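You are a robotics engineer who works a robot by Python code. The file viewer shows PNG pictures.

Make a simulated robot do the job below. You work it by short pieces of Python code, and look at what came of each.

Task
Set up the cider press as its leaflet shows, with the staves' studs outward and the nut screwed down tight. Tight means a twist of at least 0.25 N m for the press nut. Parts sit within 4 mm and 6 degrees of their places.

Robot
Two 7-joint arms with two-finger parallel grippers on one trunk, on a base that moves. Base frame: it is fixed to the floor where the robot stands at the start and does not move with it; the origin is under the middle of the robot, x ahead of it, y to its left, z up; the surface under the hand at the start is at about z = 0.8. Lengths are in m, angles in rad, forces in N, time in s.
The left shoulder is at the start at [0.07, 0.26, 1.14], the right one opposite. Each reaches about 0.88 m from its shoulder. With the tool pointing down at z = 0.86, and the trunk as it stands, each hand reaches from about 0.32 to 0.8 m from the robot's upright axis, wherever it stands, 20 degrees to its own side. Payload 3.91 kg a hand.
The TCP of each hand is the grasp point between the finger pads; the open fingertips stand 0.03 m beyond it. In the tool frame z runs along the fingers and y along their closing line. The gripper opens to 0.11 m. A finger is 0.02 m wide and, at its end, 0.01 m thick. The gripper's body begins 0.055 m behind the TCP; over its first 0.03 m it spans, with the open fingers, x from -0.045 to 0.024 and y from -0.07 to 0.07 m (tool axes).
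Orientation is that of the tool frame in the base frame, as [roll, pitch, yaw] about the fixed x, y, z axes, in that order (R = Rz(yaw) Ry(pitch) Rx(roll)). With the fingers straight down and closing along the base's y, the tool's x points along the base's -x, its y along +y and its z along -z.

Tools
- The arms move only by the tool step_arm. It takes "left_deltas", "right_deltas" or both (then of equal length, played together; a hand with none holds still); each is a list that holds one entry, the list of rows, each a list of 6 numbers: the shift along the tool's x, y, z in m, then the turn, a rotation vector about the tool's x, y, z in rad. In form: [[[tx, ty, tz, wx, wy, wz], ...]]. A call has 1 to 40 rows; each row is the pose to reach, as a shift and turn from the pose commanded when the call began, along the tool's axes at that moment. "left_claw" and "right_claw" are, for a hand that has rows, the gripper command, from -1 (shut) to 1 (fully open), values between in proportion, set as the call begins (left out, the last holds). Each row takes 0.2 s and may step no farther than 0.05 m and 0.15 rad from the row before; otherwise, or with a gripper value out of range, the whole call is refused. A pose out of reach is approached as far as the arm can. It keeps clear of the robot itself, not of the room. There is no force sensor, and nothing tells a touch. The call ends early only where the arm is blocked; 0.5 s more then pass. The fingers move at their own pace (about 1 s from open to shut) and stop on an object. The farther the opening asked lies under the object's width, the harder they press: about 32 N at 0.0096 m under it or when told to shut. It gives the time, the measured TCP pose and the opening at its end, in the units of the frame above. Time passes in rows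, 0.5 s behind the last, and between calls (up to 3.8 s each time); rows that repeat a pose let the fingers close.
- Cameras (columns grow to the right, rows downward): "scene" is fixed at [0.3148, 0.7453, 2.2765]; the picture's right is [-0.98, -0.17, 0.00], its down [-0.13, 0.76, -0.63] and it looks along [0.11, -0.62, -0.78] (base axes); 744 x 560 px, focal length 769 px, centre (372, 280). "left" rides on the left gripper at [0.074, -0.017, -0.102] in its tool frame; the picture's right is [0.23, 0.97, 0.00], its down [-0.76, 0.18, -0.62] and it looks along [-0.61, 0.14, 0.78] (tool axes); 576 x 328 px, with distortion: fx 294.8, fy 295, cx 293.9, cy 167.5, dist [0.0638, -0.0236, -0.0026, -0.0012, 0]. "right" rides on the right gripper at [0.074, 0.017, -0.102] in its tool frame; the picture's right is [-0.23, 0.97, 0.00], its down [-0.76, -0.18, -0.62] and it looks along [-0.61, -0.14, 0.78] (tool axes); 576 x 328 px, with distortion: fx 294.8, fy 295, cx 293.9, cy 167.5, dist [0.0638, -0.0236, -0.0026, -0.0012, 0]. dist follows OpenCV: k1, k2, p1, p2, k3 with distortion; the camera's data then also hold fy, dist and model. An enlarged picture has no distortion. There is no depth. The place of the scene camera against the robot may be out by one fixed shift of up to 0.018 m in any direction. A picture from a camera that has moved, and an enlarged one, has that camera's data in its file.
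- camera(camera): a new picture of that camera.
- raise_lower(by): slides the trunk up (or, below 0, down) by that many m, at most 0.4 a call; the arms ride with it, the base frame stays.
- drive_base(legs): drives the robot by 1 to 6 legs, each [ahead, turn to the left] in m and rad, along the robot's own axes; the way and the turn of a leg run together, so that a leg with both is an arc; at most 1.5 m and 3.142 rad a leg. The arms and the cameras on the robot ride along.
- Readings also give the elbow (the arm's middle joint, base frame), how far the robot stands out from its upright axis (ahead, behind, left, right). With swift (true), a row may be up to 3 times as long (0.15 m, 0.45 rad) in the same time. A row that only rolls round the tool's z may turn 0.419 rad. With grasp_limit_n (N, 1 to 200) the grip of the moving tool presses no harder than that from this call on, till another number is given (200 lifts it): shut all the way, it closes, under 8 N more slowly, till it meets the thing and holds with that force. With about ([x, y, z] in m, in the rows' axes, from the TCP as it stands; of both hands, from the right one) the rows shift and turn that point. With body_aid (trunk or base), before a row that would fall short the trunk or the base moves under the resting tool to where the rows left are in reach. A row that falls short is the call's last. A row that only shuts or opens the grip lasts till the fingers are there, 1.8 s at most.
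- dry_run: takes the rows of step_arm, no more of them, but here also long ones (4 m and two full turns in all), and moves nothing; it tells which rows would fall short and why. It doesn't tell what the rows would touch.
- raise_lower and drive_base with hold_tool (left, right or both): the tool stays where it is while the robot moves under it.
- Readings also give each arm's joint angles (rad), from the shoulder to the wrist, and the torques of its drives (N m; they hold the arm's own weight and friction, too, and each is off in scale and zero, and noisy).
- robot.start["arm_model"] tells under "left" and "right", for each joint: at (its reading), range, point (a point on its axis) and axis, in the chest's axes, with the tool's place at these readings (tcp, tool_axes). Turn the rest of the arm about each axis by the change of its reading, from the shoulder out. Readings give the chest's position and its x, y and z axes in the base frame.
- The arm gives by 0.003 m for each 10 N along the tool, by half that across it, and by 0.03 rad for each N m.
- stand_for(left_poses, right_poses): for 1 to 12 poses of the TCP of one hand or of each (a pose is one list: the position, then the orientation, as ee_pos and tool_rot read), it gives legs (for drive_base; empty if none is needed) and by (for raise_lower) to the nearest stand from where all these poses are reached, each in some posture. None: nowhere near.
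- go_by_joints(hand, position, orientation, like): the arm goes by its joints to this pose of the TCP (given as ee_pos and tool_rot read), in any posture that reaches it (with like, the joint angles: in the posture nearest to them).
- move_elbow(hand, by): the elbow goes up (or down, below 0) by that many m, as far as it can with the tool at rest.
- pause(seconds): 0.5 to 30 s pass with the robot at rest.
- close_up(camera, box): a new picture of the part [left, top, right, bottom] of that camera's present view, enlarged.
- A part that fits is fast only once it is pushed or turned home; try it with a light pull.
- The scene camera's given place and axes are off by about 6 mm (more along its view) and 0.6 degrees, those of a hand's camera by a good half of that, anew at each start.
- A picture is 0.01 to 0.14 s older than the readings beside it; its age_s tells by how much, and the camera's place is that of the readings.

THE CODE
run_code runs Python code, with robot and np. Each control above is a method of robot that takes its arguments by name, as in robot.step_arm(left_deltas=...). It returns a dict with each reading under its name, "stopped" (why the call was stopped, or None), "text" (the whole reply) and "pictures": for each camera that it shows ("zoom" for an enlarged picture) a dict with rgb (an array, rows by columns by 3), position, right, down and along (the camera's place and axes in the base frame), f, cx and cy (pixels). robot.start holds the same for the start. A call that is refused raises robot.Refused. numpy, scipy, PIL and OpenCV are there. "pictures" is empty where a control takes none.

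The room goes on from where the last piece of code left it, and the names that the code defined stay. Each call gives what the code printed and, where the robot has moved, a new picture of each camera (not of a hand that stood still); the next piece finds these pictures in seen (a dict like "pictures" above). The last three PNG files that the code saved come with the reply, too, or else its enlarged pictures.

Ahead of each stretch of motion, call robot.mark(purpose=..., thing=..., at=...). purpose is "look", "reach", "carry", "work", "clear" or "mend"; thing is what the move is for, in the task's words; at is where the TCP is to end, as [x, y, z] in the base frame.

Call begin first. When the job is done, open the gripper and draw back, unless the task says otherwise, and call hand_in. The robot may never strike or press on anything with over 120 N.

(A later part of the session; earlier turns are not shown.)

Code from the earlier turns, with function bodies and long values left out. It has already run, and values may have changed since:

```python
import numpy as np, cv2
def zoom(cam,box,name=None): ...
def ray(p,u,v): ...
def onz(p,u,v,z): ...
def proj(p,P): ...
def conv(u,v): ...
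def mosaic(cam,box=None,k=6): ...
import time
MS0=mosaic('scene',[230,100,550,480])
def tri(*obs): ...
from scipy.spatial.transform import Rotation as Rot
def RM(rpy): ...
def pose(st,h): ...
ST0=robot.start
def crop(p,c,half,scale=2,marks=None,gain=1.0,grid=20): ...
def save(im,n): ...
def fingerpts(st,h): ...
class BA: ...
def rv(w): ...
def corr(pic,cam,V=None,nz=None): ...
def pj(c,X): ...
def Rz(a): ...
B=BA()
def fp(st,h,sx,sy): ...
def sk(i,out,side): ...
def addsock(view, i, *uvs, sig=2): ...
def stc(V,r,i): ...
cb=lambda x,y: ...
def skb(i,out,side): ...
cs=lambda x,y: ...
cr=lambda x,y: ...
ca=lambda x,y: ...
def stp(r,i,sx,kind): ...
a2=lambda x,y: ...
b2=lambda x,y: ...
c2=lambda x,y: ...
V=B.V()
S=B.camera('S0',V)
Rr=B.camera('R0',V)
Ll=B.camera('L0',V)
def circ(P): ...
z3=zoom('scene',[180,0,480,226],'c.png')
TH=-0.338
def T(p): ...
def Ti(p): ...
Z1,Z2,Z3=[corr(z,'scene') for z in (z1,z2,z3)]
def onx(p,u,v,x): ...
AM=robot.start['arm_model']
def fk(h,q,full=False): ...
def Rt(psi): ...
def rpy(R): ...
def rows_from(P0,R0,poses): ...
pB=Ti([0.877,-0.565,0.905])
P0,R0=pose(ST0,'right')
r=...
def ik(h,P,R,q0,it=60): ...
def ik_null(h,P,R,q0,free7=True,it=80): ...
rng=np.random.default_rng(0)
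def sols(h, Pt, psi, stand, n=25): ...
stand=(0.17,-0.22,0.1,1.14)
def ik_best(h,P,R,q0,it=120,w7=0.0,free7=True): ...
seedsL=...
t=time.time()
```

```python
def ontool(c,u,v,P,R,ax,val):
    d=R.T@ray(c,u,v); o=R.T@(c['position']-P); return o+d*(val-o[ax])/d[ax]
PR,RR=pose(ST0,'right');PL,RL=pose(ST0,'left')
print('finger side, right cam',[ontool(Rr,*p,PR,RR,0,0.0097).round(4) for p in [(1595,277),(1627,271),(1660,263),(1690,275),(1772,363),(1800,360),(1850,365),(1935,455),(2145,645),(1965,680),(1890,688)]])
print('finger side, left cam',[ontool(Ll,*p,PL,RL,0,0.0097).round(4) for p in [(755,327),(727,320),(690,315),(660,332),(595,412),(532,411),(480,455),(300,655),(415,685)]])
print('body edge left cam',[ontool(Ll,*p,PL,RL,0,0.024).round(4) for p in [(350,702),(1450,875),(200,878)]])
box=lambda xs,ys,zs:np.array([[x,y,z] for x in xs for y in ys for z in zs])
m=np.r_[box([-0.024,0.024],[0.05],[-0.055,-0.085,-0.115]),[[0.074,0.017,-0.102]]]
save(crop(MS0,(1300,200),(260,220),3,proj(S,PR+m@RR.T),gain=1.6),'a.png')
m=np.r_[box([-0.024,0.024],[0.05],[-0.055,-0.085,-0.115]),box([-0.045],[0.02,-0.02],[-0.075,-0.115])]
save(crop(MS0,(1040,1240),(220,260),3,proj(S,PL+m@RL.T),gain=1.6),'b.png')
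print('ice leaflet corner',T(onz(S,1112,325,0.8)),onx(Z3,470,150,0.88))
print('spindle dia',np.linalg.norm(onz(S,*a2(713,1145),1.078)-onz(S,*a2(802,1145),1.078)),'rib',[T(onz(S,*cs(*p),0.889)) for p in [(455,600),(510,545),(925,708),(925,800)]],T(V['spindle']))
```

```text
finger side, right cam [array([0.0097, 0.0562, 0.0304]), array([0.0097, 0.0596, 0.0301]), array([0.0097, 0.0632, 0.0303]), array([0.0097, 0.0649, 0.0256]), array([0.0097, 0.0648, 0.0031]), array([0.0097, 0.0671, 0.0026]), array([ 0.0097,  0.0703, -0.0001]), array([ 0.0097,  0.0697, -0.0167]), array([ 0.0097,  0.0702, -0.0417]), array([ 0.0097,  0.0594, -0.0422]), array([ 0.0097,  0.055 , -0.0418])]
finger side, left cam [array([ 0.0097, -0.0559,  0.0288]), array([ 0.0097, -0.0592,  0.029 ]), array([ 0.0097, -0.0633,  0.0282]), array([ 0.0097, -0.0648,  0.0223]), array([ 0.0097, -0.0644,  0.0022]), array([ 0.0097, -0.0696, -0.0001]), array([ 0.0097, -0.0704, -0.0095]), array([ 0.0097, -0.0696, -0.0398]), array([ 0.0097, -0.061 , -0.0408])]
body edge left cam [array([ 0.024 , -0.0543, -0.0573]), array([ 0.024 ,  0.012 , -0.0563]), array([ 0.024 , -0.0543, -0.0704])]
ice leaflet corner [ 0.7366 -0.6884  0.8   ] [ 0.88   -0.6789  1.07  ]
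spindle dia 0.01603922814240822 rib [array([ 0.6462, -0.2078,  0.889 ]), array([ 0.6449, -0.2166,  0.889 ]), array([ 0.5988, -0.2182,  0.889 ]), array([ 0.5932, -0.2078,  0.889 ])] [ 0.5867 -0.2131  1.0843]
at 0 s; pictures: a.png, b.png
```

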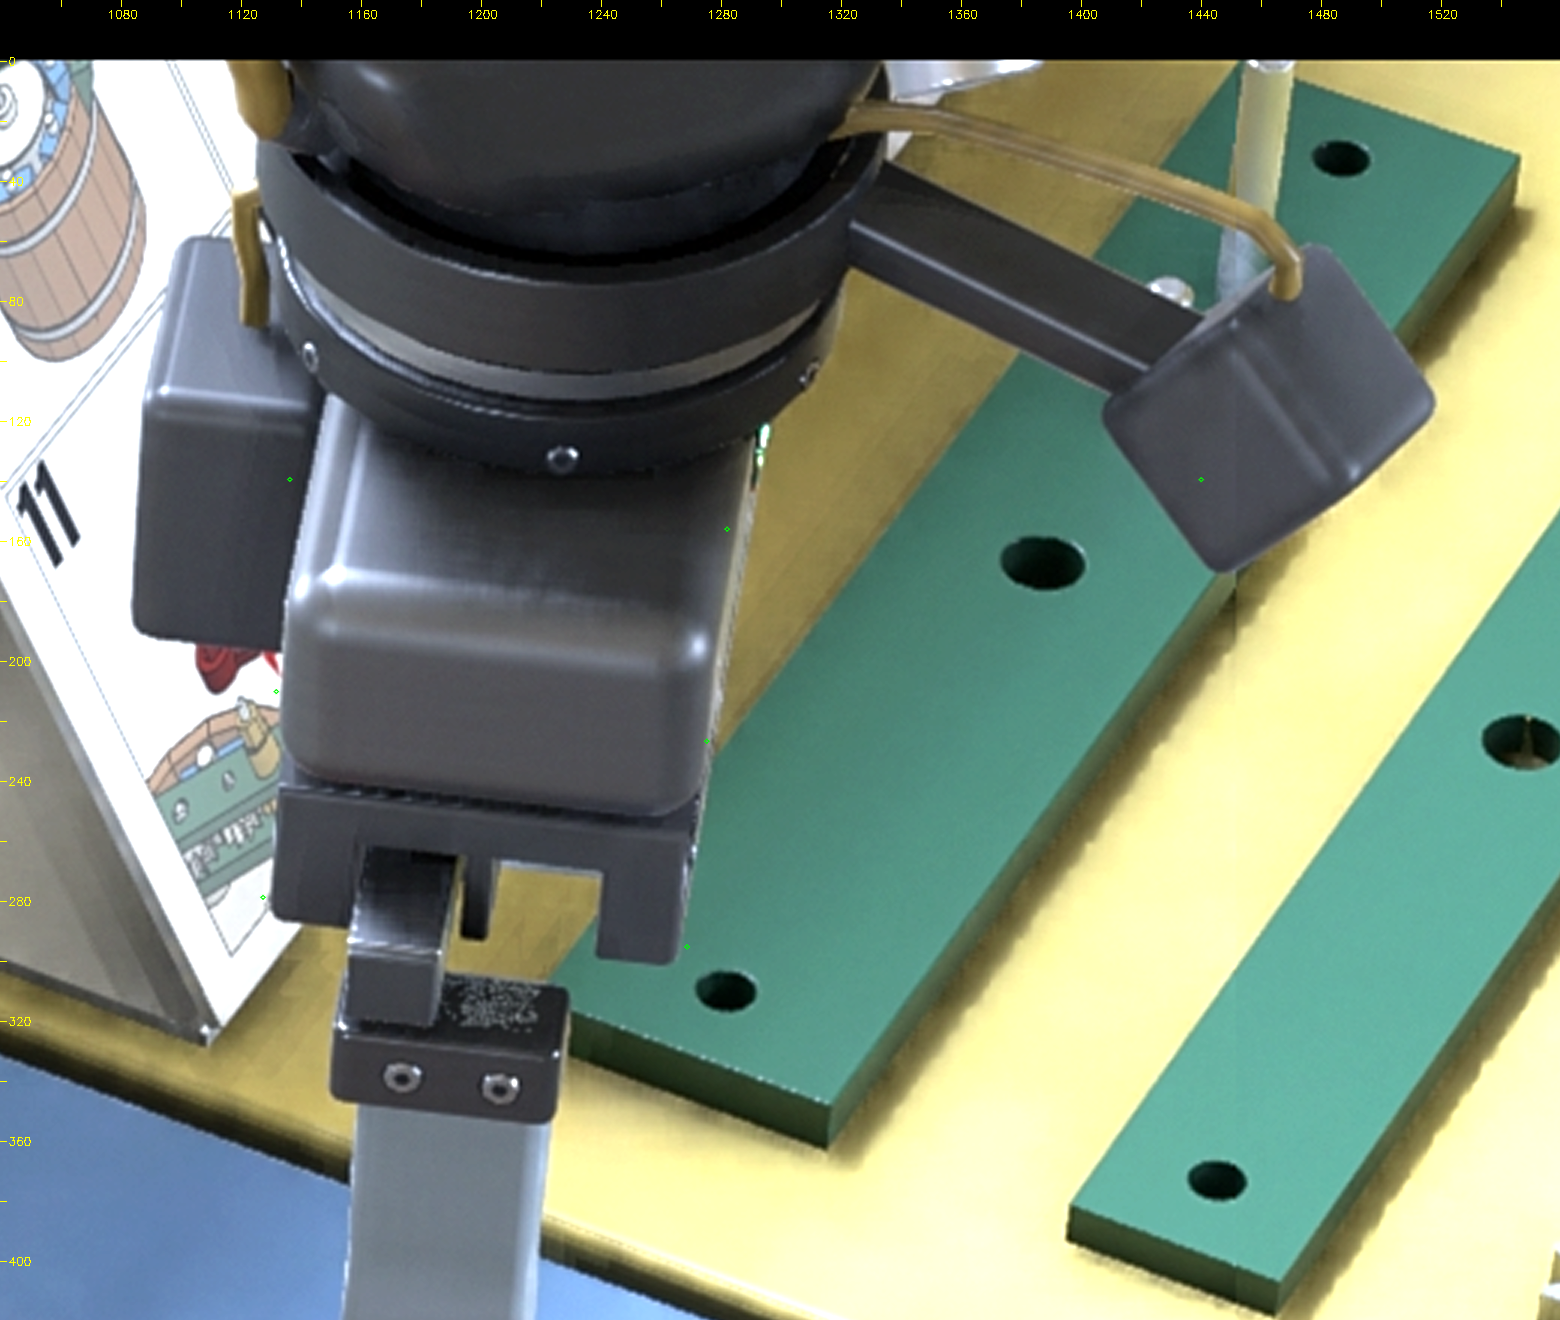

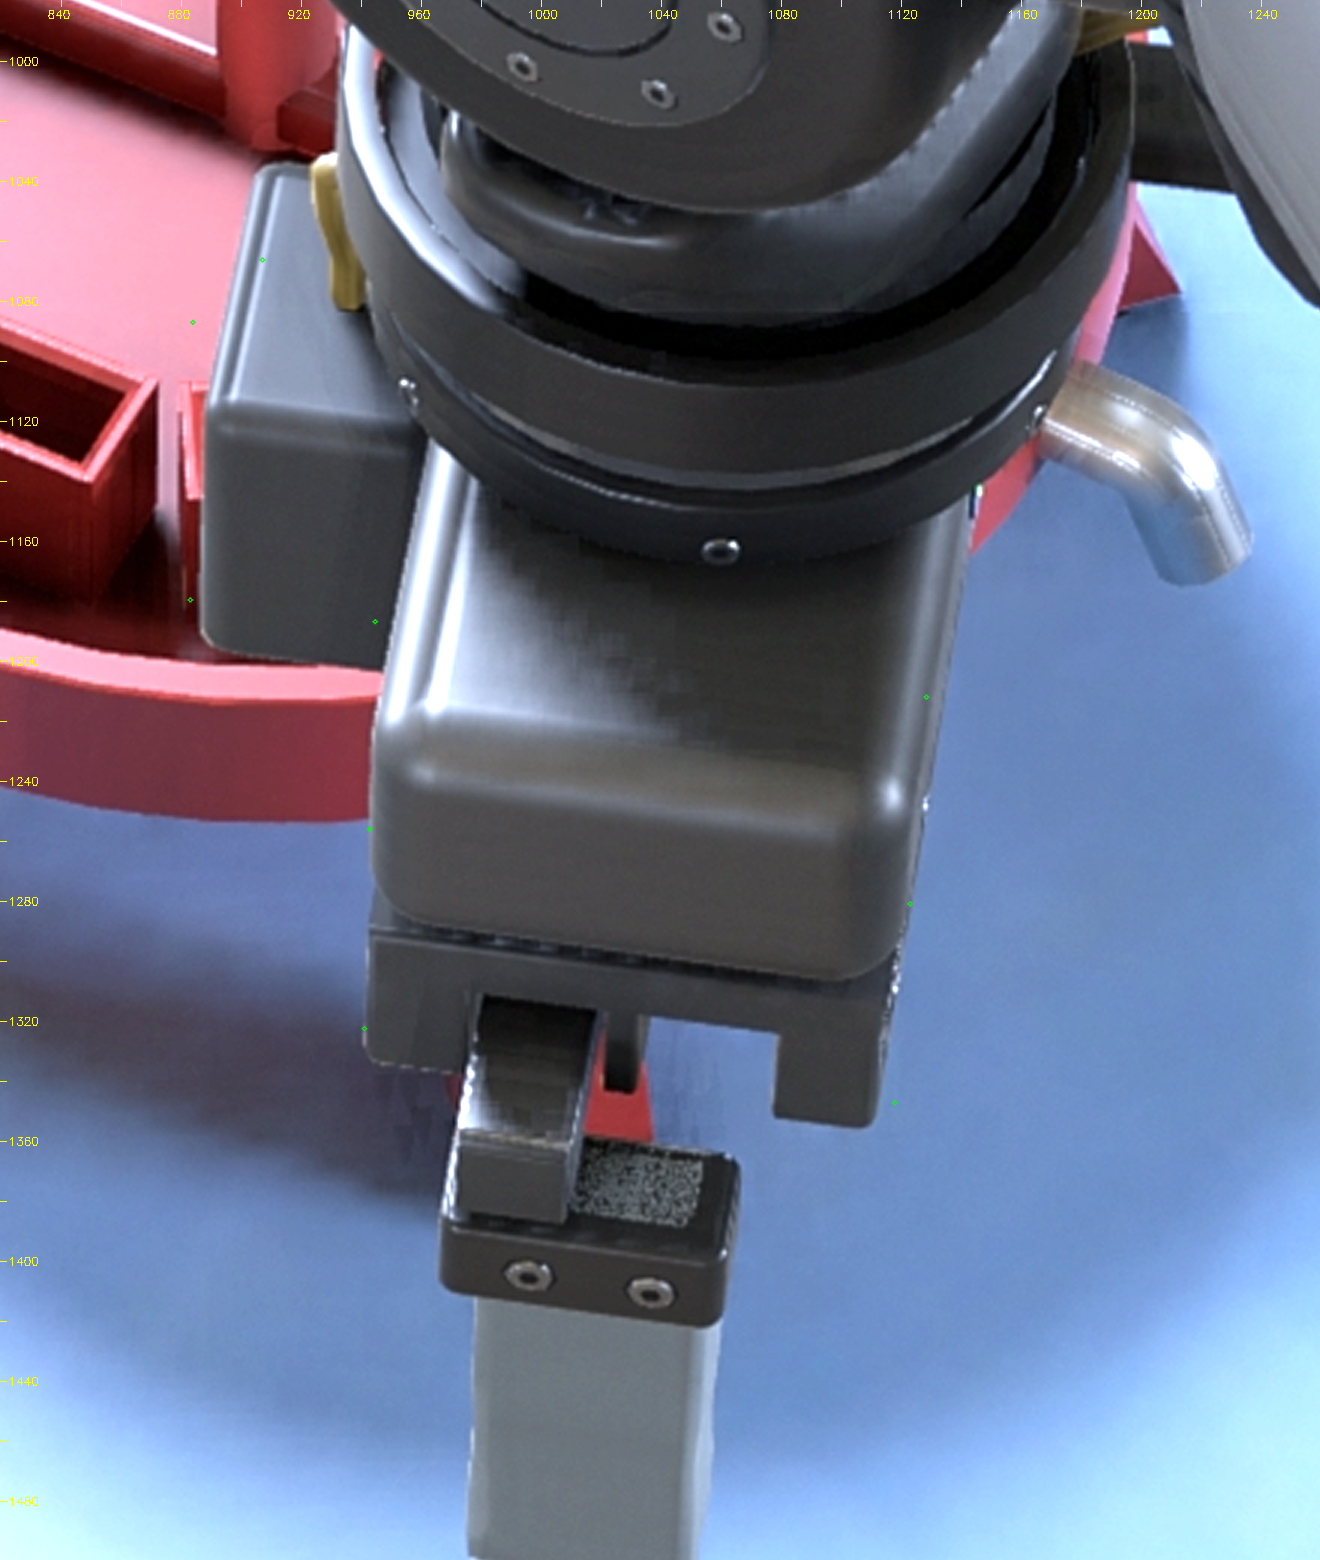

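```python
def Ry(a): return rv(np.array([0,a,0.]))
qUL=np.array([2.5,0.2,-2.1,1.7,-0.7,0.9,0]); qUR=qUL.copy()
def marg(h,Pt,R,stand,q0=None):
    Pc=Rz(stand[2]).T@(np.array(Pt)-[stand[0],stand[1],stand[3]]); R=Rz(stand[2]).T@R
    q,ok,m=ik_best(h,Pc,R,qUL if q0 is None else q0,it=100)
    return (round(m,2) if ok else None), round((q[6]+np.pi)%(2*np.pi)-np.pi,2), q
LEAN=np.radians(12)
keys1=[('right','A',[0.615,-0.455,0.917],Rt(np.pi)@Ry(LEAN)),('right','B',[0.875,-0.535,0.917],Rt(-np.pi/2)@Ry(-LEAN)),('right','Aput',[0.56,-0.25,1.05],Rt(np.pi)@Ry(LEAN)),('right','Bput',[0.613,-0.177,1.05],Rt(np.pi)@Ry(-LEAN))]
print((Rt(np.pi)@Ry(LEAN))[:,2])
keys2=[('left','F0',[0.421,0.1,0.985],Rt(np.pi)),('left','F0up',[0.421,0.1,1.04],Rt(np.pi)),('left','B0',[0.421,0.17,0.985],Rt(np.pi)),('left','B0up',[0.421,0.17,1.04],Rt(np.pi)),('left','B5',[0.671,0.17,1.04],Rt(np.pi)),
('left','s9',[0.586,-0.29,1.19],Rt(np.pi)),('left','s9',[0.586,-0.29,1.05],Rt(np.pi)),('left','s11',[0.652,-0.25,1.19],Rt(np.pi)),('left','s3',[0.586,-0.138,1.09],Rt(0)),
('right','hoop',[0.72,-0.27,0.845],Rt(-np.pi/2)),('right','plate',[0.48,-0.537,0.85],Rt(np.pi)),('right','washer',[0.609,-0.569,0.83],Rt(np.pi)),('right','nut',[0.784,-0.451,0.84],Rt(np.pi)),('right','top',[0.586,-0.214,1.15],Rt(0))]
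for st in [(0.171,-0.249,0.10,1.26),(0.18,-0.27,0.15,1.26),(0.17,-0.25,0.2,1.26)]:
    print(st,[(n,)+marg(h,P,R,st)[:2] for h,n,P,R in keys1])
for st in [(0.096,-0.256,0.10,1.26),(0.07,-0.26,0.10,1.26),(0.07,-0.285,0.15,1.26),(0.07,-0.27,0.2,1.26),(0.07,-0.27,0.15,1.32)]:
    print(st,str([(n,)+marg(h,P,R,st)[:2] for h,n,P,R in keys2]).replace('np.float64',''))
```

```text
[ 0.2079 -0.     -0.9781]
(0.171, -0.249, 0.1, 1.26) [('A', np.float64(0.24), np.float64(0.13)), ('B', np.float64(0.24), np.float64(-2.53)), ('Aput', np.float64(0.27), np.float64(0.75)), ('Bput', np.float64(0.3), np.float64(0.29))]
(0.18, -0.27, 0.15, 1.26) [('A', np.float64(0.18), np.float64(0.27)), ('B', np.float64(0.25), np.float64(-2.38)), ('Aput', np.float64(0.26), np.float64(0.84)), ('Bput', np.float64(0.32), np.float64(0.36))]
(0.17, -0.25, 0.2, 1.26) [('A', np.float64(0.15), np.float64(0.2)), ('B', np.float64(0.26), np.float64(-2.41)), ('Aput', np.float64(0.18), np.float64(0.85)), ('Bput', np.float64(0.43), np.float64(0.37))]
(0.096, -0.256, 0.1, 1.26) [('F0', (0.07), (-0.2)), ('F0up', (0.03), (-0.16)), ('B0', (0.18), (-0.5)), ('B0up', (0.14), (-0.46)), ('B5', (0.28), (-0.94)), ('s9', (0.13), (0.04)), ('s9', (0.14), (0.06)), ('s11', (0.12), (-0.2)), ('s3', (0.46), (3.12)), ('hoop', (0.33), (-2.03)), ('plate', (0.3), (-0.19)), ('washer', (0.44), (-0.59)), ('nut', (0.4), (-0.85)), ('top', (0.37), (-2.91))]
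(0.07, -0.26, 0.1, 1.26) [('F0', (0.17), (-0.27)), ('F0up', (0.13), (-0.24)), ('B0', (0.25), (-0.55)), ('B0up', (0.21), (-0.52)), ('B5', (0.27), (-1.03)), ('s9', (0.1), (-0.04)), ('s9', (0.12), (-0.03)), ('s11', (0.06), (-0.27)), ('s3', (0.44), (3.03)), ('hoop', (0.21), (-2.11)), ('plate', (0.38), (-0.24)), ('washer', (0.44), (-0.63)), ('nut', (0.02), (-0.72)), ('top', (0.34), (-3.0))]
(0.07, -0.285, 0.15, 1.26) [('F0', (0.25), (-0.39)), ('F0up', (0.21), (-0.36)), ('B0', (0.26), (-0.66)), ('B0up', (0.21), (-0.63)), ('B5', (0.26), (-1.15)), ('s9', (0.1), (-0.09)), ('s9', (0.12), (-0.08)), ('s11', (0.05), (-0.3)), ('s3', (0.44), (2.96)), ('hoop', (0.24), (-2.08)), ('plate', (0.33), (-0.14)), ('washer', (0.44), (-0.55)), ('nut', (0.22), (-0.8)), ('top', (0.34), (-2.96))]
(0.07, -0.27, 0.2, 1.26) [('F0', (0.28), (-0.35)), ('F0up', (0.24), (-0.32)), ('B0', (0.3), (-0.61)), ('B0up', (0.26), (-0.59)), ('B5', (0.25), (-1.15)), ('s9', None, (-0.12)), ('s9', (0.01), (-0.14)), ('s11', None, (-0.18)), ('s3', (0.38), (2.95)), ('hoop', (0.39), (-2.03)), ('plate', (0.3), (-0.18)), ('washer', (0.44), (-0.58)), ('nut', (0.4), (-0.85)), ('top', (0.44), (-2.92))]
(0.07, -0.27, 0.15, 1.32) [('F0', (0.31), (-0.39)), ('F0up', (0.23), (-0.33)), ('B0', (0.32), (-0.66)), ('B0up', (0.27), (-0.61)), ('B5', (0.31), (-1.1)), ('s9', (0.08), (-0.07)), ('s9', (0.08), (-0.12)), ('s11', (0.04), (-0.3)), ('s3', (0.44), (2.98)), ('hoop', (0.11), (-2.04)), ('plate', (0.45), (-0.33)), ('washer', (0.5), (-0.69)), ('nut', None, (-0.56)), ('top', (0.38), (-2.94))]
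at 0 s; pictures: none, as the robot has not moved
```

```python
def ony(p,u,v,y):
    d=ray(p,u,v);o=p['position'];return o+d*(y-o[1])/d[1]
print('chest left face',[ony(Z1,*p,0.1645).round(3) for p in [(593,413),(530,508),(310,515),(318,400)]])
stand1=np.array([0.17,-0.27,0.11])
x0=np.array([0,0,-TH])
d=stand1[:2]-x0[:2]; a=np.arctan2(d[1],d[0]); print('legs',a-x0[2],np.linalg.norm(d),stand1[2]-a)
# joint-space path of the right arm to the elbow-up posture
st=(0.17,-0.27,0.11,1.28)
m,q7,qg=marg('right',[0.60,-0.46,1.13],Rt(np.pi)@Ry(LEAN),st); print(m,qg)
q0=np.array(ST0['right_joint angles'])
for s in np.linspace(0,1,9):
    P,R,ax,pt=fk('right',q0+s*(qg-q0),True); print(round(s,2),(Rz(st[2])@P+[st[0],st[1],st[3]]).round(3),R[:,2].round(2),pt[3].round(2))
```

```text
chest left face [array([-0.042,  0.164,  1.21 ]), array([-0.043,  0.164,  1.031]), array([0.128, 0.164, 0.945]), array([0.156, 0.164, 1.164])]
legs -1.3468747645380814 0.3190611226708764 1.1188747645380814
0.05 [ 2.3573  0.5422 -2.1885  2.4607 -1.0379  0.1017  0.3261]
0.0 [ 0.615 -0.709  1.32 ] [-0. -0. -1.] [ 0.14 -0.49  0.29]
0.12 [ 0.568 -0.779  1.268] [ 0.11  0.15 -0.98] [ 0.06 -0.56  0.23]
0.25 [ 0.553 -0.778  1.187] [ 0.17  0.33 -0.93] [ 0.03 -0.61  0.14]
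0.38 [ 0.57  -0.716  1.12 ] [ 0.18  0.49 -0.85] [ 0.06 -0.64  0.05]
0.5 [ 0.595 -0.619  1.089] [ 0.12  0.6  -0.79] [ 0.13 -0.64 -0.01]
0.62 [ 0.606 -0.521  1.088] [ 0.03  0.6  -0.8 ] [ 0.21 -0.61 -0.01]
0.75 [ 0.599 -0.453  1.098] [-0.01  0.48 -0.88] [ 0.29 -0.57  0.04]
0.88 [ 0.592 -0.432  1.108] [ 0.05  0.26 -0.96] [ 0.33 -0.51  0.12]
1.0 [ 0.6  -0.46  1.13] [ 0.21 -0.02 -0.98] [ 0.32 -0.43  0.23]
at 0 s; pictures: none, as the robot has not moved
```

```python
LOG=[]
ST=ST0
CMD={h:list(pose(ST0,h)) for h in ('left','right')}
def upd(r,quiet=False):
    global ST
    ST=r; LOG.append({k:v for k,v in r.items() if k!='pictures'})
    if r.get('stopped'): print('STOPPED',r['stopped'])
    return r
def status(hs=('left','right')):
    for h in hs:
        P,R=pose(ST,h); e=P-CMD[h][0]; w=cv2.Rodrigues(R@CMD[h][1].T)[0].ravel()
        print(h,'T',T(P).round(4),'err mm',(e*1000).round(1),'mrad',(w*1000).round(1),'w',ST[h+'_width'],'q',np.round(ST[h+'_joint angles'],2),'tau',ST[h+'_joint torques'])
    print('t',ST['clock'],'base',ST['robot x, y, heading'],'chest',ST['chest position'])
def resync(hs=('left','right')):
    for h in hs: CMD[h]=list(pose(ST,h))
robot.mark(purpose='reach',thing='pomace half',at=[float(v) for v in Ti([0.616,-0.709,1.32])])
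r=upd(robot.raise_lower(by=0.14)); print(r['text'])
r=upd(robot.drive_base(legs=[[0,-1.347],[0.319,0],[0,1.119]])); print(r['text'])
resync(); status()
b=ST['robot x, y, heading']; print(T([b[0],b[1],0]),b[2]-TH)
```

```text
clock: 2.3
left_ee_pos: [0.3856, -0.0186, 1.3563]
left_tool_rot: [3.139, -0.002, 3.14]
left_width: 0.1096
left_joint angles: [2.789, -0.059, -2.093, 1.686, -0.691, 1.133, -2.758]
left_joint torques: [10.59, 7.38, 4.16, -6.85, 0.06, 0.0, 0.03]
left_elbow: [0.2121, 0.2116, 1.6262]
right_ee_pos: [0.3955, -0.4853, 1.3196]
right_tool_rot: [3.14, 0.001, 3.14]
right_width: 0.1103
right_joint angles: [-0.136, 2.454, 0.26, 1.798, -1.354, 0.852, 2.084]
right_joint torques: [8.06, 13.31, 5.59, -3.7, -0.05, 0.12, -0.11]
right_elbow: [0.1388, -0.4916, 1.5694]
trunk travel left (down, up): [-0.79, 0.15]
robot x, y, heading: [0.0006, 0.0026, -0.004]
stands out: [0.447, 0.284, 0.323, 0.575]
chest position: [0.0003, -0.0004, 1.2792]
chest axes: [[1.0, 0.0, -0.0005], [0.0, 1.0, 0.0004], [0.0005, -0.0004, 1.0]]
clock: 10.7
left_ee_pos: [0.4494, -0.4149, 1.3552]
left_tool_rot: [3.141, 0.0, 2.922]
left_width: 0.1096
left_joint angles: [2.789, -0.059, -2.094, 1.686, -0.691, 1.133, -2.758]
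left_joint torques: [10.05, 7.53, 4.22, -6.39, 0.08, -0.08, 0.03]
left_elbow: [0.3317, -0.1541, 1.6293]
right_ee_pos: [0.3563, -0.8735, 1.3192]
right_tool_rot: [3.14, 0.001, 2.923]
right_width: 0.1103
right_joint angles: [-0.136, 2.454, 0.258, 1.798, -1.353, 0.852, 2.082]
right_joint torques: [7.95, 12.6, 6.07, -3.49, 0.08, 0.02, -0.09]
right_elbow: [0.1026, -0.8259, 1.5696]
trunk travel left (down, up): [-0.79, 0.15]
robot x, y, heading: [0.0751, -0.3144, -0.22]
stands out: [0.447, 0.284, 0.323, 0.575]
chest position: [0.0754, -0.3141, 1.2795]
chest axes: [[0.9762, -0.2167, 0.0001], [0.2167, 0.9762, 0.0008], [-0.0003, -0.0007, 1.0]]
left T [ 0.5616 -0.2424  1.3552] err mm [0. 0. 0.] mrad [0. 0. 0.] w 0.1096 q [ 2.79 -0.06 -2.09  1.69 -0.69  1.13 -2.76] tau [10.05, 7.53, 4.22, -6.39, 0.08, -0.08, 0.03]
right T [ 0.6258 -0.7059  1.3192] err mm [0. 0. 0.] mrad [0. 0. 0.] w 0.1103 q [-0.14  2.45  0.26  1.8  -1.35  0.85  2.08] tau [7.95, 12.6, 6.07, -3.49, 0.08, 0.02, -0.09]
t 10.7 base [0.0751, -0.3144, -0.22] chest [0.0754, -0.3141, 1.2795]
[ 0.1751 -0.2717  0.    ] 0.11800000000000002
at 11 s; pictures: scene, right, left
```

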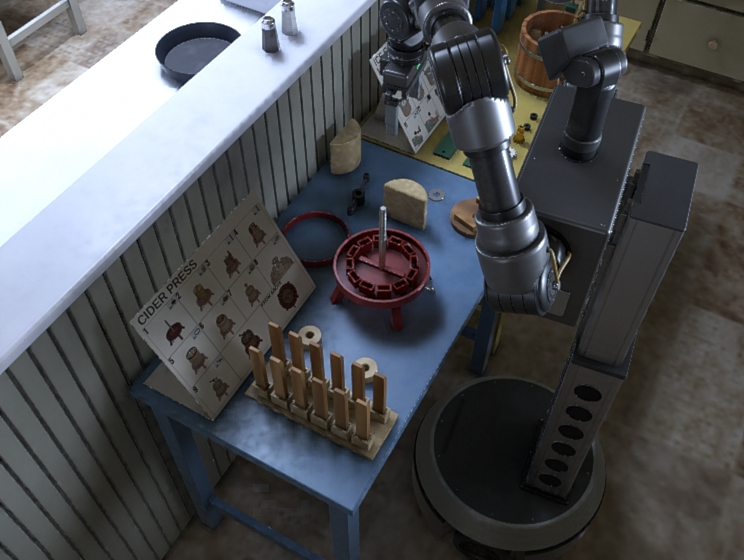

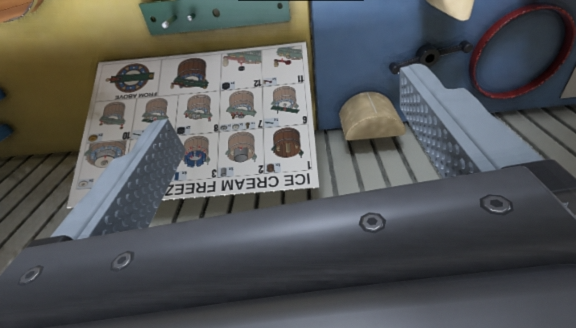

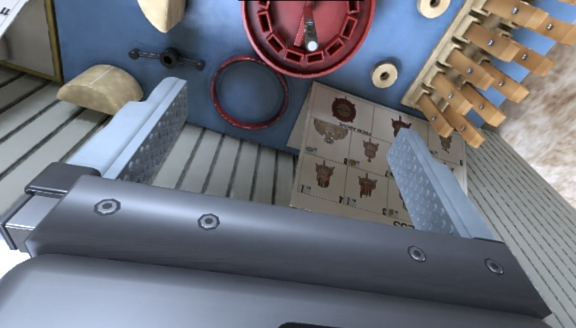

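```python
ST1=ST
MS1=mosaic('scene',[320,170,490,340]); ML1=mosaic('left',[50,0,576,160],k=4); MR1=mosaic('right',[280,0,576,200],k=4)
save(MS1['rgb'],'a.png');save(ML1['rgb'],'b.png');save(MR1['rgb'],'c.png')
```

```text
at 11 s; pictures: a.png, c.png
```

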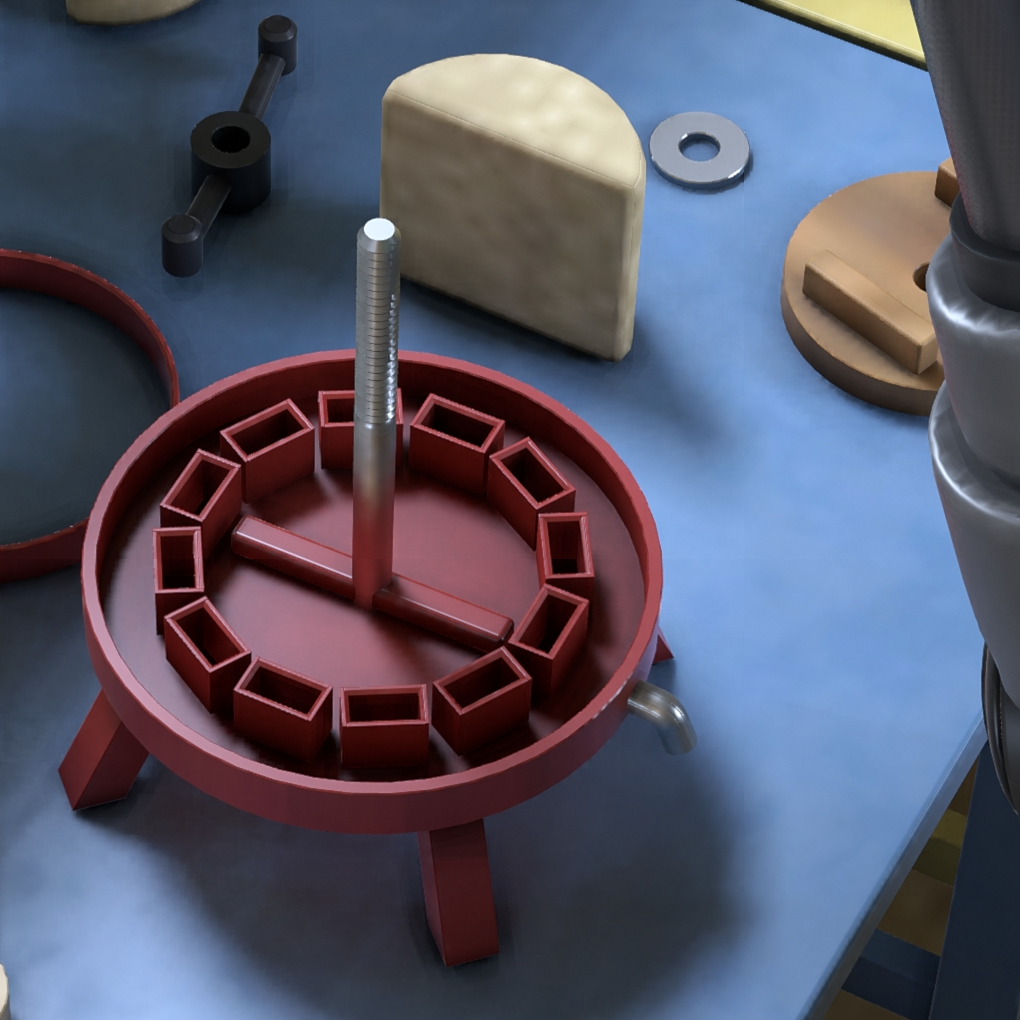

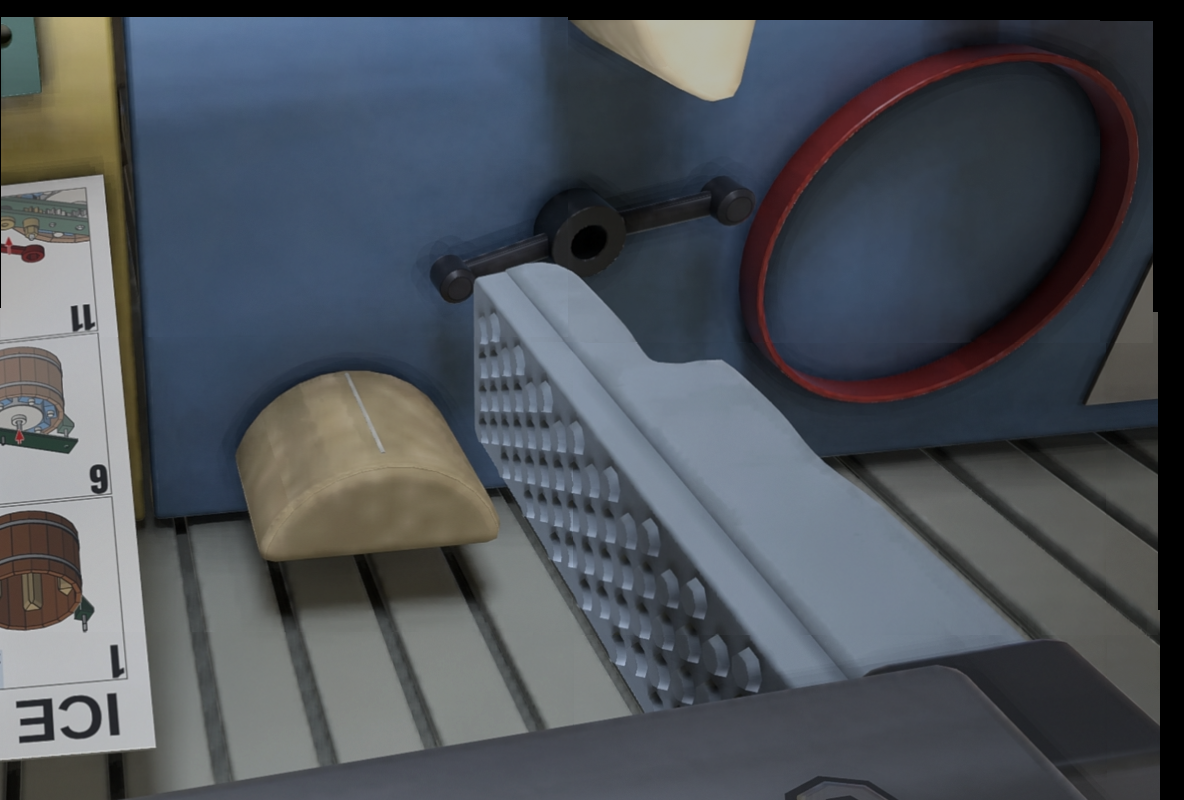

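View /workdir/runs/start0/b.png

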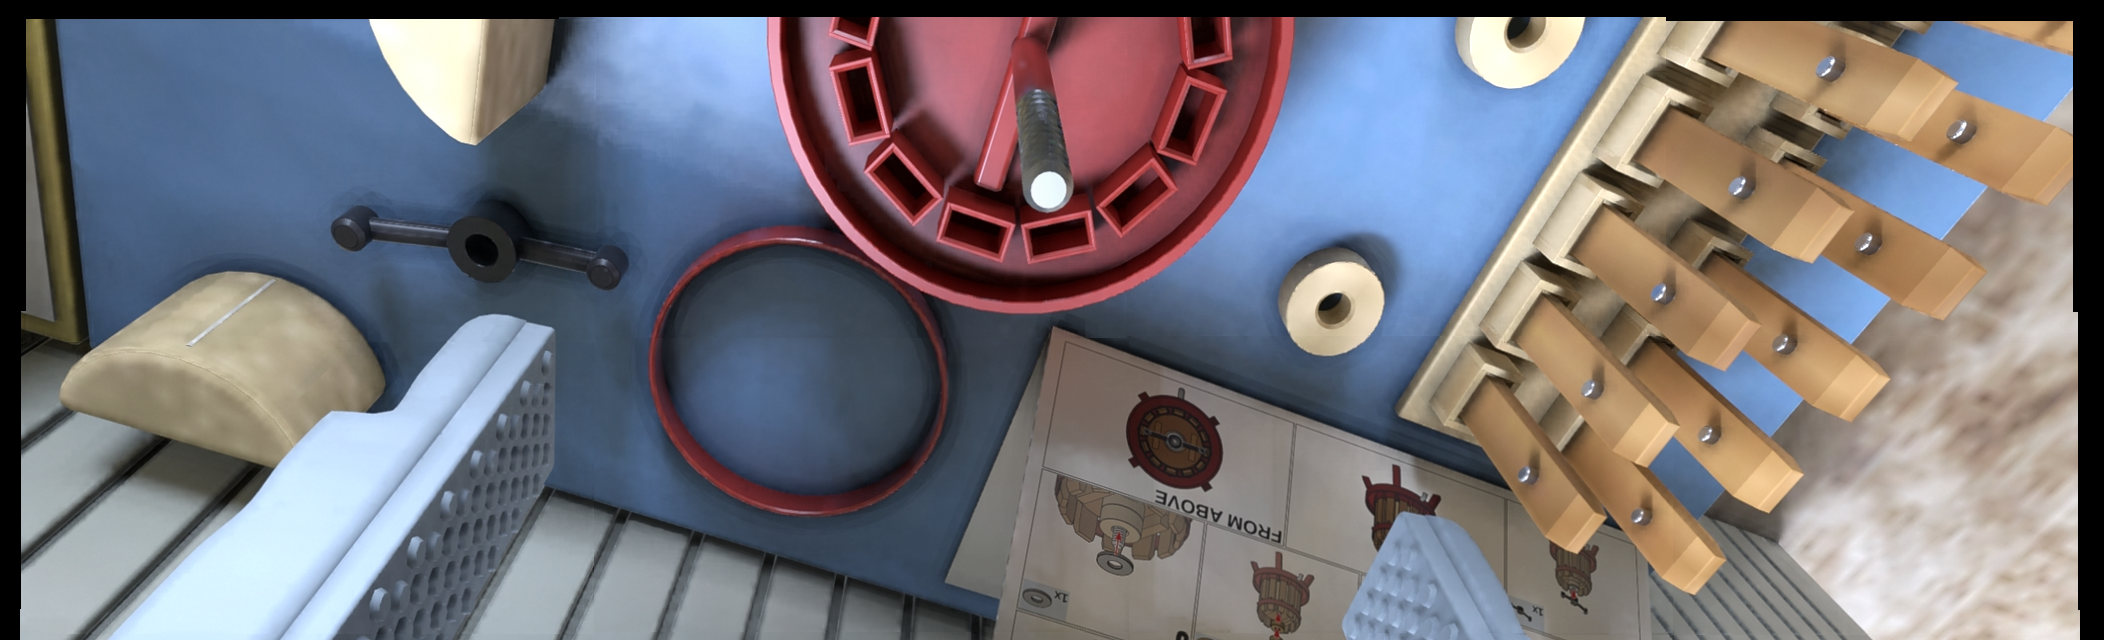

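```python
B.view('S1','scene',MS1);B.view('L1','left',ML1,ST1);B.view('R1','right',MR1,ST1)
B.obs=[o for o in B.obs if not (o[0]=='L0' and o[4].startswith('sock1')) and not (o[4]=='fing' and o[3]==6)]
B.add('R0',fp(ST0,'right',-1,1),(1595,436),3,'fing',noise=False)
addsock('S1',4,(341,688),(426,685),(341,725),(429,723),sig=1.5)
addsock('S1',5,(433,683),(503,646),(461,715),(532,680),sig=1.5)
addsock('S1',6,(508,642),(548,585),(552,658),(590,600),sig=1.5)
addsock('S1',7,(546,579),(538,515),(594,576),(585,512),sig=1.5)
addsock('S1',8,(535,510),(489,457),(576,490),(528,437),sig=1.5)
addsock('S1',9,(484,452),(410,424),(504,421),(431,393),sig=1.5)
addsock('L1',0,(947,201),(1015,223),(938,239),(1005,261),sig=1.5)
addsock('L1',1,(1020,225),(1090,209),(1028,262),(1097,247),sig=1.5)
addsock('L1',2,(1096,205),(1152,153),(1120,235),(1176,183),sig=1.5)
addsock('L1',3,(1156,148),(1185,68),(1195,163),(1226,83),sig=1.5)
addsock('L1',11,(891,141),(942,196),(865,170),(918,224),sig=1.5)
addsock('L1',10,(871,55),(890,136),(830,64),(852,145),sig=1.5)
B.pt('spindle',('L1',(1048,189)));B.pt('nut',('L1',(481,249)),('R1',(588,241)));B.pt('knob',('L1',(604,272)),('R1',(738,208)))
B.pt('knob2',('L1',(347,233)),('R1',(457,286)),('S0',a2(555,708)))
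B.pt('block2',('L1',(1332,310)),('S0',(481,1410)));B.pt('leafcorner',('L1',(1053,326)),sig=2.5)
B.pt('seamT',('L1',(189,345)),('R1',(382,452)),('S0',a2(454,291)),sig=2);B.pt('seamB',('L1',(274,279)),('R1',(347,374)),('S0',a2(457,597)),sig=2)
B.extra.append(lambda V:np.array([V['knob'][2]-V['knob2'][2],V['block1'][2]-V['block2'][2],*(V['seamT']-V['seamB'])[:2]])/0.0004)
B.solve(show=4); B.show('cam_scene','cam_left','cam_right','press','sock','zfloor','rack','spindle','nut','knob','knob2','block1','block2','seamT','seamB','chA_near','chA_far','chB_l','legtip','washer')
V=B.V(); S=B.camera('S0',V);L1=B.camera('L1',V);R1=B.camera('R1',V)
print('ice top',[T(x) if i==0 else x for i,x in enumerate(tri((R1,(156,748)),(corr(z3,'scene'),(470,150))))])
zc=V['chA_far'][2]
print('B corners',[T(onz(R1,*p,zc-0.002)) for p in [(261,555),(499,535),(380,553)]],T(onz(L1,61,403,zc-0.002)),T(V['seamT']),T(V['chB_l']))
print('back edge',[T(onz(R1,*p,0.8)) for p in [(156,516),(1150,426)]])
```

```text
rms px 1.4889442266374517 cost 82.74733693186703 n 243
  big S0 ftip [-2.8 -4.2]
  big R0 sock11_01 [3.4 2.2]
  big L1 sock3_01 [2.3 5.1]
  big L1 sock3_11 [-0.   4.4]
cam_scene [-0.0014  0.0018 -0.0058 -0.0067  0.0061  0.0022] +- [0.0029 0.003  0.0042 0.0019 0.0019 0.0017]
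cam_left [-0.0007  0.0013 -0.0069 -0.0003 -0.0059 -0.0032] +- [0.0004 0.0005 0.0012 0.0022 0.0021 0.0014]
cam_right [ 0.0053  0.0042  0.0049 -0.0005  0.0023 -0.0004] +- [0.0005 0.0005 0.0011 0.0027 0.0028 0.0015]
press [ 0.4817 -0.3955 -0.3018  0.9038] +- [0.0009 0.0007 0.0018 0.0013]
sock [0.0666 0.0849 0.0164] +- [0.0002 0.0002 0.0001]
zfloor [0.8786] +- [0.0014]
rack [ 0.43   -0.0447 -0.3383  0.9822] +- [0.0008 0.0007 0.0025 0.0014]
spindle [ 0.4821 -0.3956  1.084 ] +- [0.0008 0.0006 0.0013]
nut [ 0.5906 -0.6833  0.8296] +- [0.0014 0.0014 0.0021]
knob [ 0.6002 -0.6174  0.8384] +- [0.0014 0.0014 0.002 ]
knob2 [ 0.5808 -0.7488  0.8384] +- [0.0014 0.0015 0.002 ]
block1 [ 0.4783 -0.1541  0.8237] +- [0.0012 0.0012 0.0019]
block2 [ 0.6198 -0.2187  0.8236] +- [0.0013 0.0012 0.0019]
seamT [ 0.6154 -0.8116  0.9025] +- [0.0015 0.0016 0.0021]
seamB [ 0.6154 -0.8115  0.8111] +- [0.0015 0.0016 0.0023]
chA_near [ 0.4059 -0.6027  0.9119] +- [0.0011 0.0013 0.0021]
chA_far [ 0.515  -0.6417  0.9119] +- [0.0014 0.0016 0.0021]
chB_l [ 0.6811 -0.7721  0.9118] +- [0.002  0.0024 0.0022]
legtip [ 0.5912 -0.3276  0.8015] +- [0.0016 0.0018 0.0027]
washer [ 0.3861 -0.7384  0.8058] +- [0.0014 0.0025 0.0032]
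ice top [array([ 0.8831, -0.6858,  1.0645]), [0.8, 0.8]]
B corners [array([ 0.8983, -0.6219,  0.9099]), array([ 0.8995, -0.5015,  0.9099]), array([ 0.9038, -0.561 ,  0.9099])] [ 0.901  -0.621   0.9099] [ 0.8497 -0.5616  0.9025] [ 0.8986 -0.5026  0.9118]
back edge [array([ 0.9363, -0.6704,  0.8   ]), array([ 0.9394, -0.0941,  0.8   ])]
at 11 s; pictures: none, as the robot has not moved
```

```python
def Rx(a): return rv(np.array([a,0,0.]))
def Rn(psi,lean=0.,roll=0.): return Rt(psi+TH)@Ry(lean)@Rx(roll)
ANG={'left':[0.118,0.,0.],'right':[0.118,0.,0.]}
BIAS={h:[np.zeros(3),np.zeros(3)] for h in ANG}
def lg(R): return Rot.from_matrix(R).as_rotvec()
def learn(h,k=1.0):
    P,R=pose(ST,h); BIAS[h][0]+=k*((P-CMD[h][0])-BIAS[h][0]); BIAS[h][1]+=k*(lg(R@CMD[h][1].T)-BIAS[h][1])
def W(p,psi=None,lean=None,roll=None,r=0.0,v=0.04,w=0.135): return dict(p=np.array(p,float),a=[psi,lean,roll],r=r,v=v,w=w)
def plan(h,wps,acc=0.014,start=None):
    P0,R0,a0=(CMD[h][0],CMD[h][1],ANG[h]) if start is None else start
    X=[np.r_[T(P0),a0,lg(R0@Rn(*a0).T)]]; a=list(a0)
    for w in wps:
        a=[a[i] if w['a'][i] is None else w['a'][i] for i in range(3)]
        X.append(np.r_[w['p']-T(BIAS[h][0]),a,-BIAS[h][1]])
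    X=np.array(X); n=len(X)
    def L(d): return max(np.linalg.norm(d[:3]),0.15*np.linalg.norm(d[3:6]),1e-6)
    pts=[X[0]];lim=[(wps[0]['v'],wps[0]['w'])]
    for i in range(1,n):
        w=wps[i-1]; r=w['r'] if i<n-1 else 0
        A=X[i]+(X[i-1]-X[i])*min(r/L(X[i-1]-X[i]),0.5 if (i>1 and wps[i-2]['r']>0) else 0.95) if r>0 else X[i]
        s=pts[-1]
        for t in np.linspace(0,1,61)[1:]: pts.append(s+(A-s)*t); lim.append((w['v'],w['w']))
        if r>0:
            C=X[i]+(X[i+1]-X[i])*min(r/L(X[i+1]-X[i]),0.5 if (i<n-2 and wps[i]['r']>0) else 0.95)
            for t in np.linspace(0,1,41)[1:]: pts.append((1-t)**2*A+2*t*(1-t)*X[i]+t*t*C); lim.append((max(w['v'],wps[i]['v']),max(w['w'],wps[i]['w'])))
    pts=np.array(pts);D=np.diff(pts,axis=0);lim=np.array(lim)[1:]
    dp=np.linalg.norm(D[:,:3],axis=1);da=np.linalg.norm(D[:,3:6],axis=1)+np.linalg.norm(D[:,6:],axis=1)
    ds=np.maximum(np.maximum(dp,0.15*da),1e-9); vm=ds/np.maximum(np.maximum(dp/lim[:,0],da/lim[:,1]),1e-12)
    v=np.r_[0,np.minimum(vm[:-1],vm[1:]),0]
    for i in range(len(ds)): v[i+1]=min(v[i+1],np.sqrt(v[i]**2+2*acc*ds[i]))
    for i in range(len(ds))[::-1]: v[i]=min(v[i],np.sqrt(v[i+1]**2+2*acc*ds[i]))
    tt=np.r_[0,np.cumsum(2*ds/np.maximum(v[:-1]+v[1:],1e-9))]; N=max(1,int(np.ceil(tt[-1]-0.05)))
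    Y=np.stack([np.interp(np.linspace(0,tt[-1],N+1)[1:],tt,pts[:,j]) for j in range(9)],1)
    return [(Ti(y[:3]),rv(y[6:])@Rn(*y[3:6]),list(y[3:6])) for y in Y]
def torows(h,tr,start=None):
    P0,R0=(CMD[h] if start is None else start[:2]); rows=[];prev=np.zeros(3)
    for p,R,a in tr:
        w=lg(R0.T@R); t=np.linalg.norm(w)
        if t>1e-6:
            c=[w/t*(t+2*np.pi*k) for k in(-2,-1,0,1)]; w=min(c,key=lambda x:np.linalg.norm(x-prev))
        prev=w; rows.append([float(x) for x in np.r_[R0.T@(p-P0),w]])
    return rows
def dry(h,tr):
    idx=np.unique(np.linspace(0,len(tr)-1,min(40,len(tr))).astype(int)); rows=torows(h,tr)
    return robot.dry_run(**{h+'_deltas':[[rows[i] for i in idx]]})['text']
def claw(w): return float(np.clip(2*w/0.11-1,-1,1))
def run(h,tr,width=None,show=True,**kw):
    for k in range(0,len(tr),40):
        part=tr[k:k+40]; a={h+'_deltas':[torows(h,part)]}
        if width is not None and k==0: a[h+'_claw']=claw(width)
        r=upd(robot.step_arm(**a,**kw))
        CMD[h]=[part[-1][0],part[-1][1]]; ANG[h]=list(part[-1][2])
        if r.get('stopped'): print(r['text']); raise RuntimeError('stopped')
    if show: print(len(tr),'rows'); status((h,))
    return r
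def grip(h,width,**kw): return run(h,[(CMD[h][0],CMD[h][1],ANG[h])],width,**kw)
def mark(pu,th,p): robot.mark(purpose=pu,thing=th,at=[float(v) for v in Ti(p)])
def base():
    b=ST['robot x, y, heading']; p=T([b[0],b[1],0]); return (p[0],p[1],b[2]-TH,ST['chest position'][2])
trL=plan('left',[W([0.60,0.11,1.13],np.pi)]); print(len(trL),dry('left',trL))
m,q7,qg=marg('right',[0.675,-0.455,1.10],Rt(np.pi),base()); print(m,qg)
st=base(); q0=np.array(ST['right_joint angles'])
for s in np.linspace(0,1,9):
    P,R,ax,pt=fk('right',q0+s*(qg-q0),True); print(round(s,2),(Rz(st[2])@P+[st[0],st[1],st[3]]).round(3),R[:,2].round(2),pt[3].round(2))
```

```text
24 every row is in reach
0.37 [ 2.1656  0.5415 -2.1804  2.0504 -1.0973  0.3221 -0.0227]
0.0 [ 0.624 -0.707  1.319] [-0. -0. -1.] [ 0.14 -0.49  0.29]
0.12 [ 0.582 -0.783  1.27 ] [ 0.11  0.17 -0.98] [ 0.07 -0.56  0.23]
0.25 [ 0.567 -0.794  1.188] [ 0.17  0.37 -0.92] [ 0.04 -0.61  0.14]
0.38 [ 0.584 -0.744  1.112] [ 0.16  0.54 -0.83] [ 0.06 -0.64  0.05]
0.5 [ 0.614 -0.656  1.067] [ 0.08  0.65 -0.75] [ 0.12 -0.64 -0.01]
0.62 [ 0.637 -0.558  1.054] [-0.05  0.66 -0.75] [ 0.21 -0.61 -0.03]
0.75 [ 0.646 -0.482  1.059] [-0.14  0.54 -0.83] [ 0.29 -0.57  0.  ]
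0.88 [ 0.654 -0.445  1.072] [-0.13  0.31 -0.94] [ 0.35 -0.51  0.08]
1.0 [ 0.675 -0.455  1.1  ] [ 0. -0. -1.] [ 0.36 -0.43  0.17]
at 11 s; pictures: scene
```

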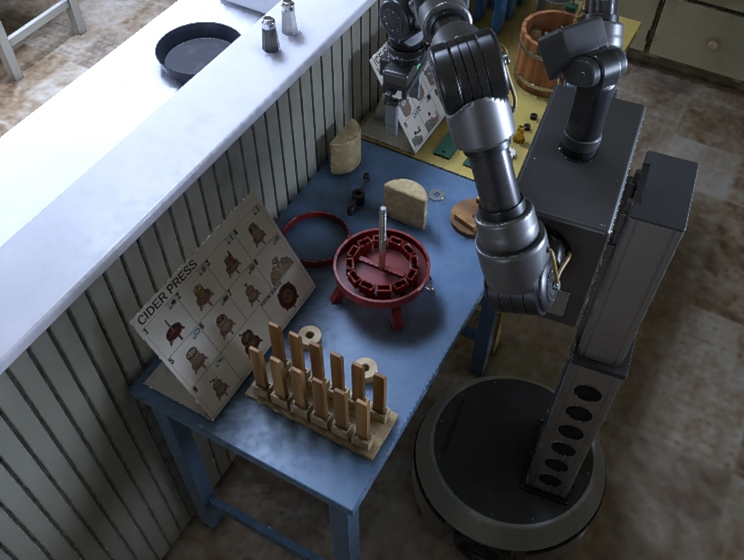

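```python
mark('reach','stave',[0.60,0.11,1.13]); run('left',trL,width=0.036)
pg=[0.675,-0.455,1.10]; mark('reach','pomace half',pg)
r=upd(robot.go_by_joints(hand='right',position=[float(v) for v in Ti(pg)],orientation=[float(v) for v in rpy(Rn(np.pi))],like=[float(v) for v in qg]))
CMD['right']=[Ti(pg),Rn(np.pi)]; ANG['right']=[np.pi,0,0]; status()
```

```text
24 rows
left T [0.6014 0.111  1.1309] err mm [1.7 0.5 0.9] mrad [-1.8  2.7  0. ] w 0.0361 q [ 2.3   0.73 -2.28  2.05 -1.17  0.39 -0.49] tau [15.28, -7.05, 9.23, -1.73, 0.07, -0.22, 0.02]
t 15.9 base [0.0751, -0.3144, -0.222] chest [0.0764, -0.3137, 1.2809]
left T [0.601  0.1111 1.1306] err mm [1.3 0.7 0.6] mrad [ 0.1  2.1 -2. ] w 0.0361 q [ 2.31  0.73 -2.29  2.05 -1.16  0.39 -0.49] tau [14.52, -6.42, 8.95, -2.03, 0.12, -0.11, 0.09]
right T [ 0.6739 -0.4557  1.0997] err mm [-1.2 -0.3 -0.3] mrad [ 2.5  2.3 -4. ] w 0.1103 q [ 2.14  0.56 -2.13  2.05 -1.14  0.31 -0.03] tau [14.42, -3.22, 7.48, -1.49, -0.02, 0.07, -0.07]
t 20.9 base [0.0751, -0.3144, -0.222] chest [0.0764, -0.3139, 1.2809]
at 21 s; pictures: scene, right, left
```

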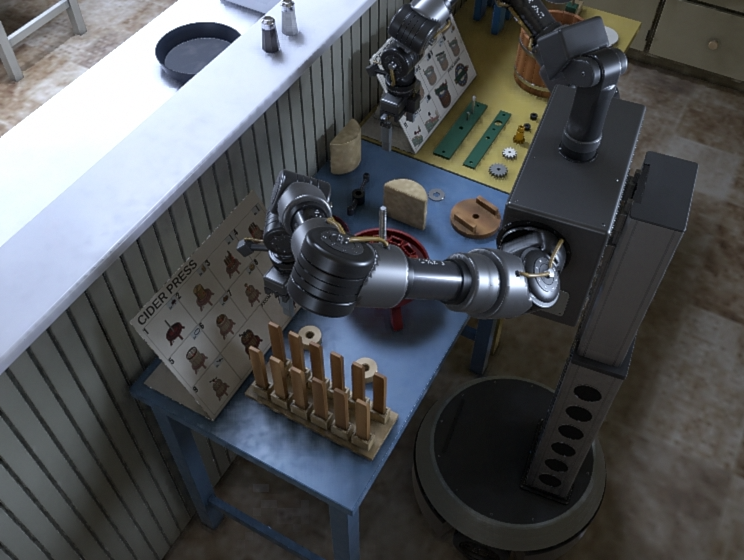

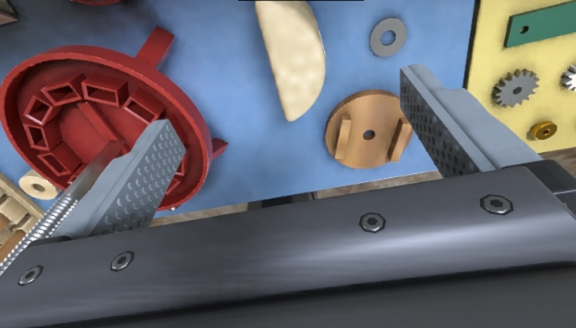

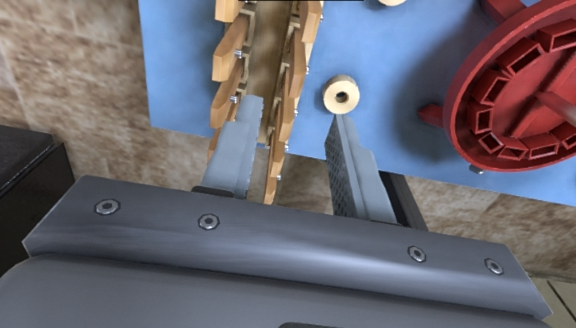

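```python
ST2=ST
ML2=mosaic('left',[190,0,576,215],k=4); MR2=mosaic('right',[0,0,440,220],k=4); MS2=mosaic('scene',[420,180,520,255])
save(ML2['rgb'],'a.png');save(np.clip(MR2['rgb']*1.2,0,255).astype(np.uint8),'b.png');save(MS2['rgb'],'c.png')
```

```text
at 21 s; pictures: a.png, b.png, c.png
```

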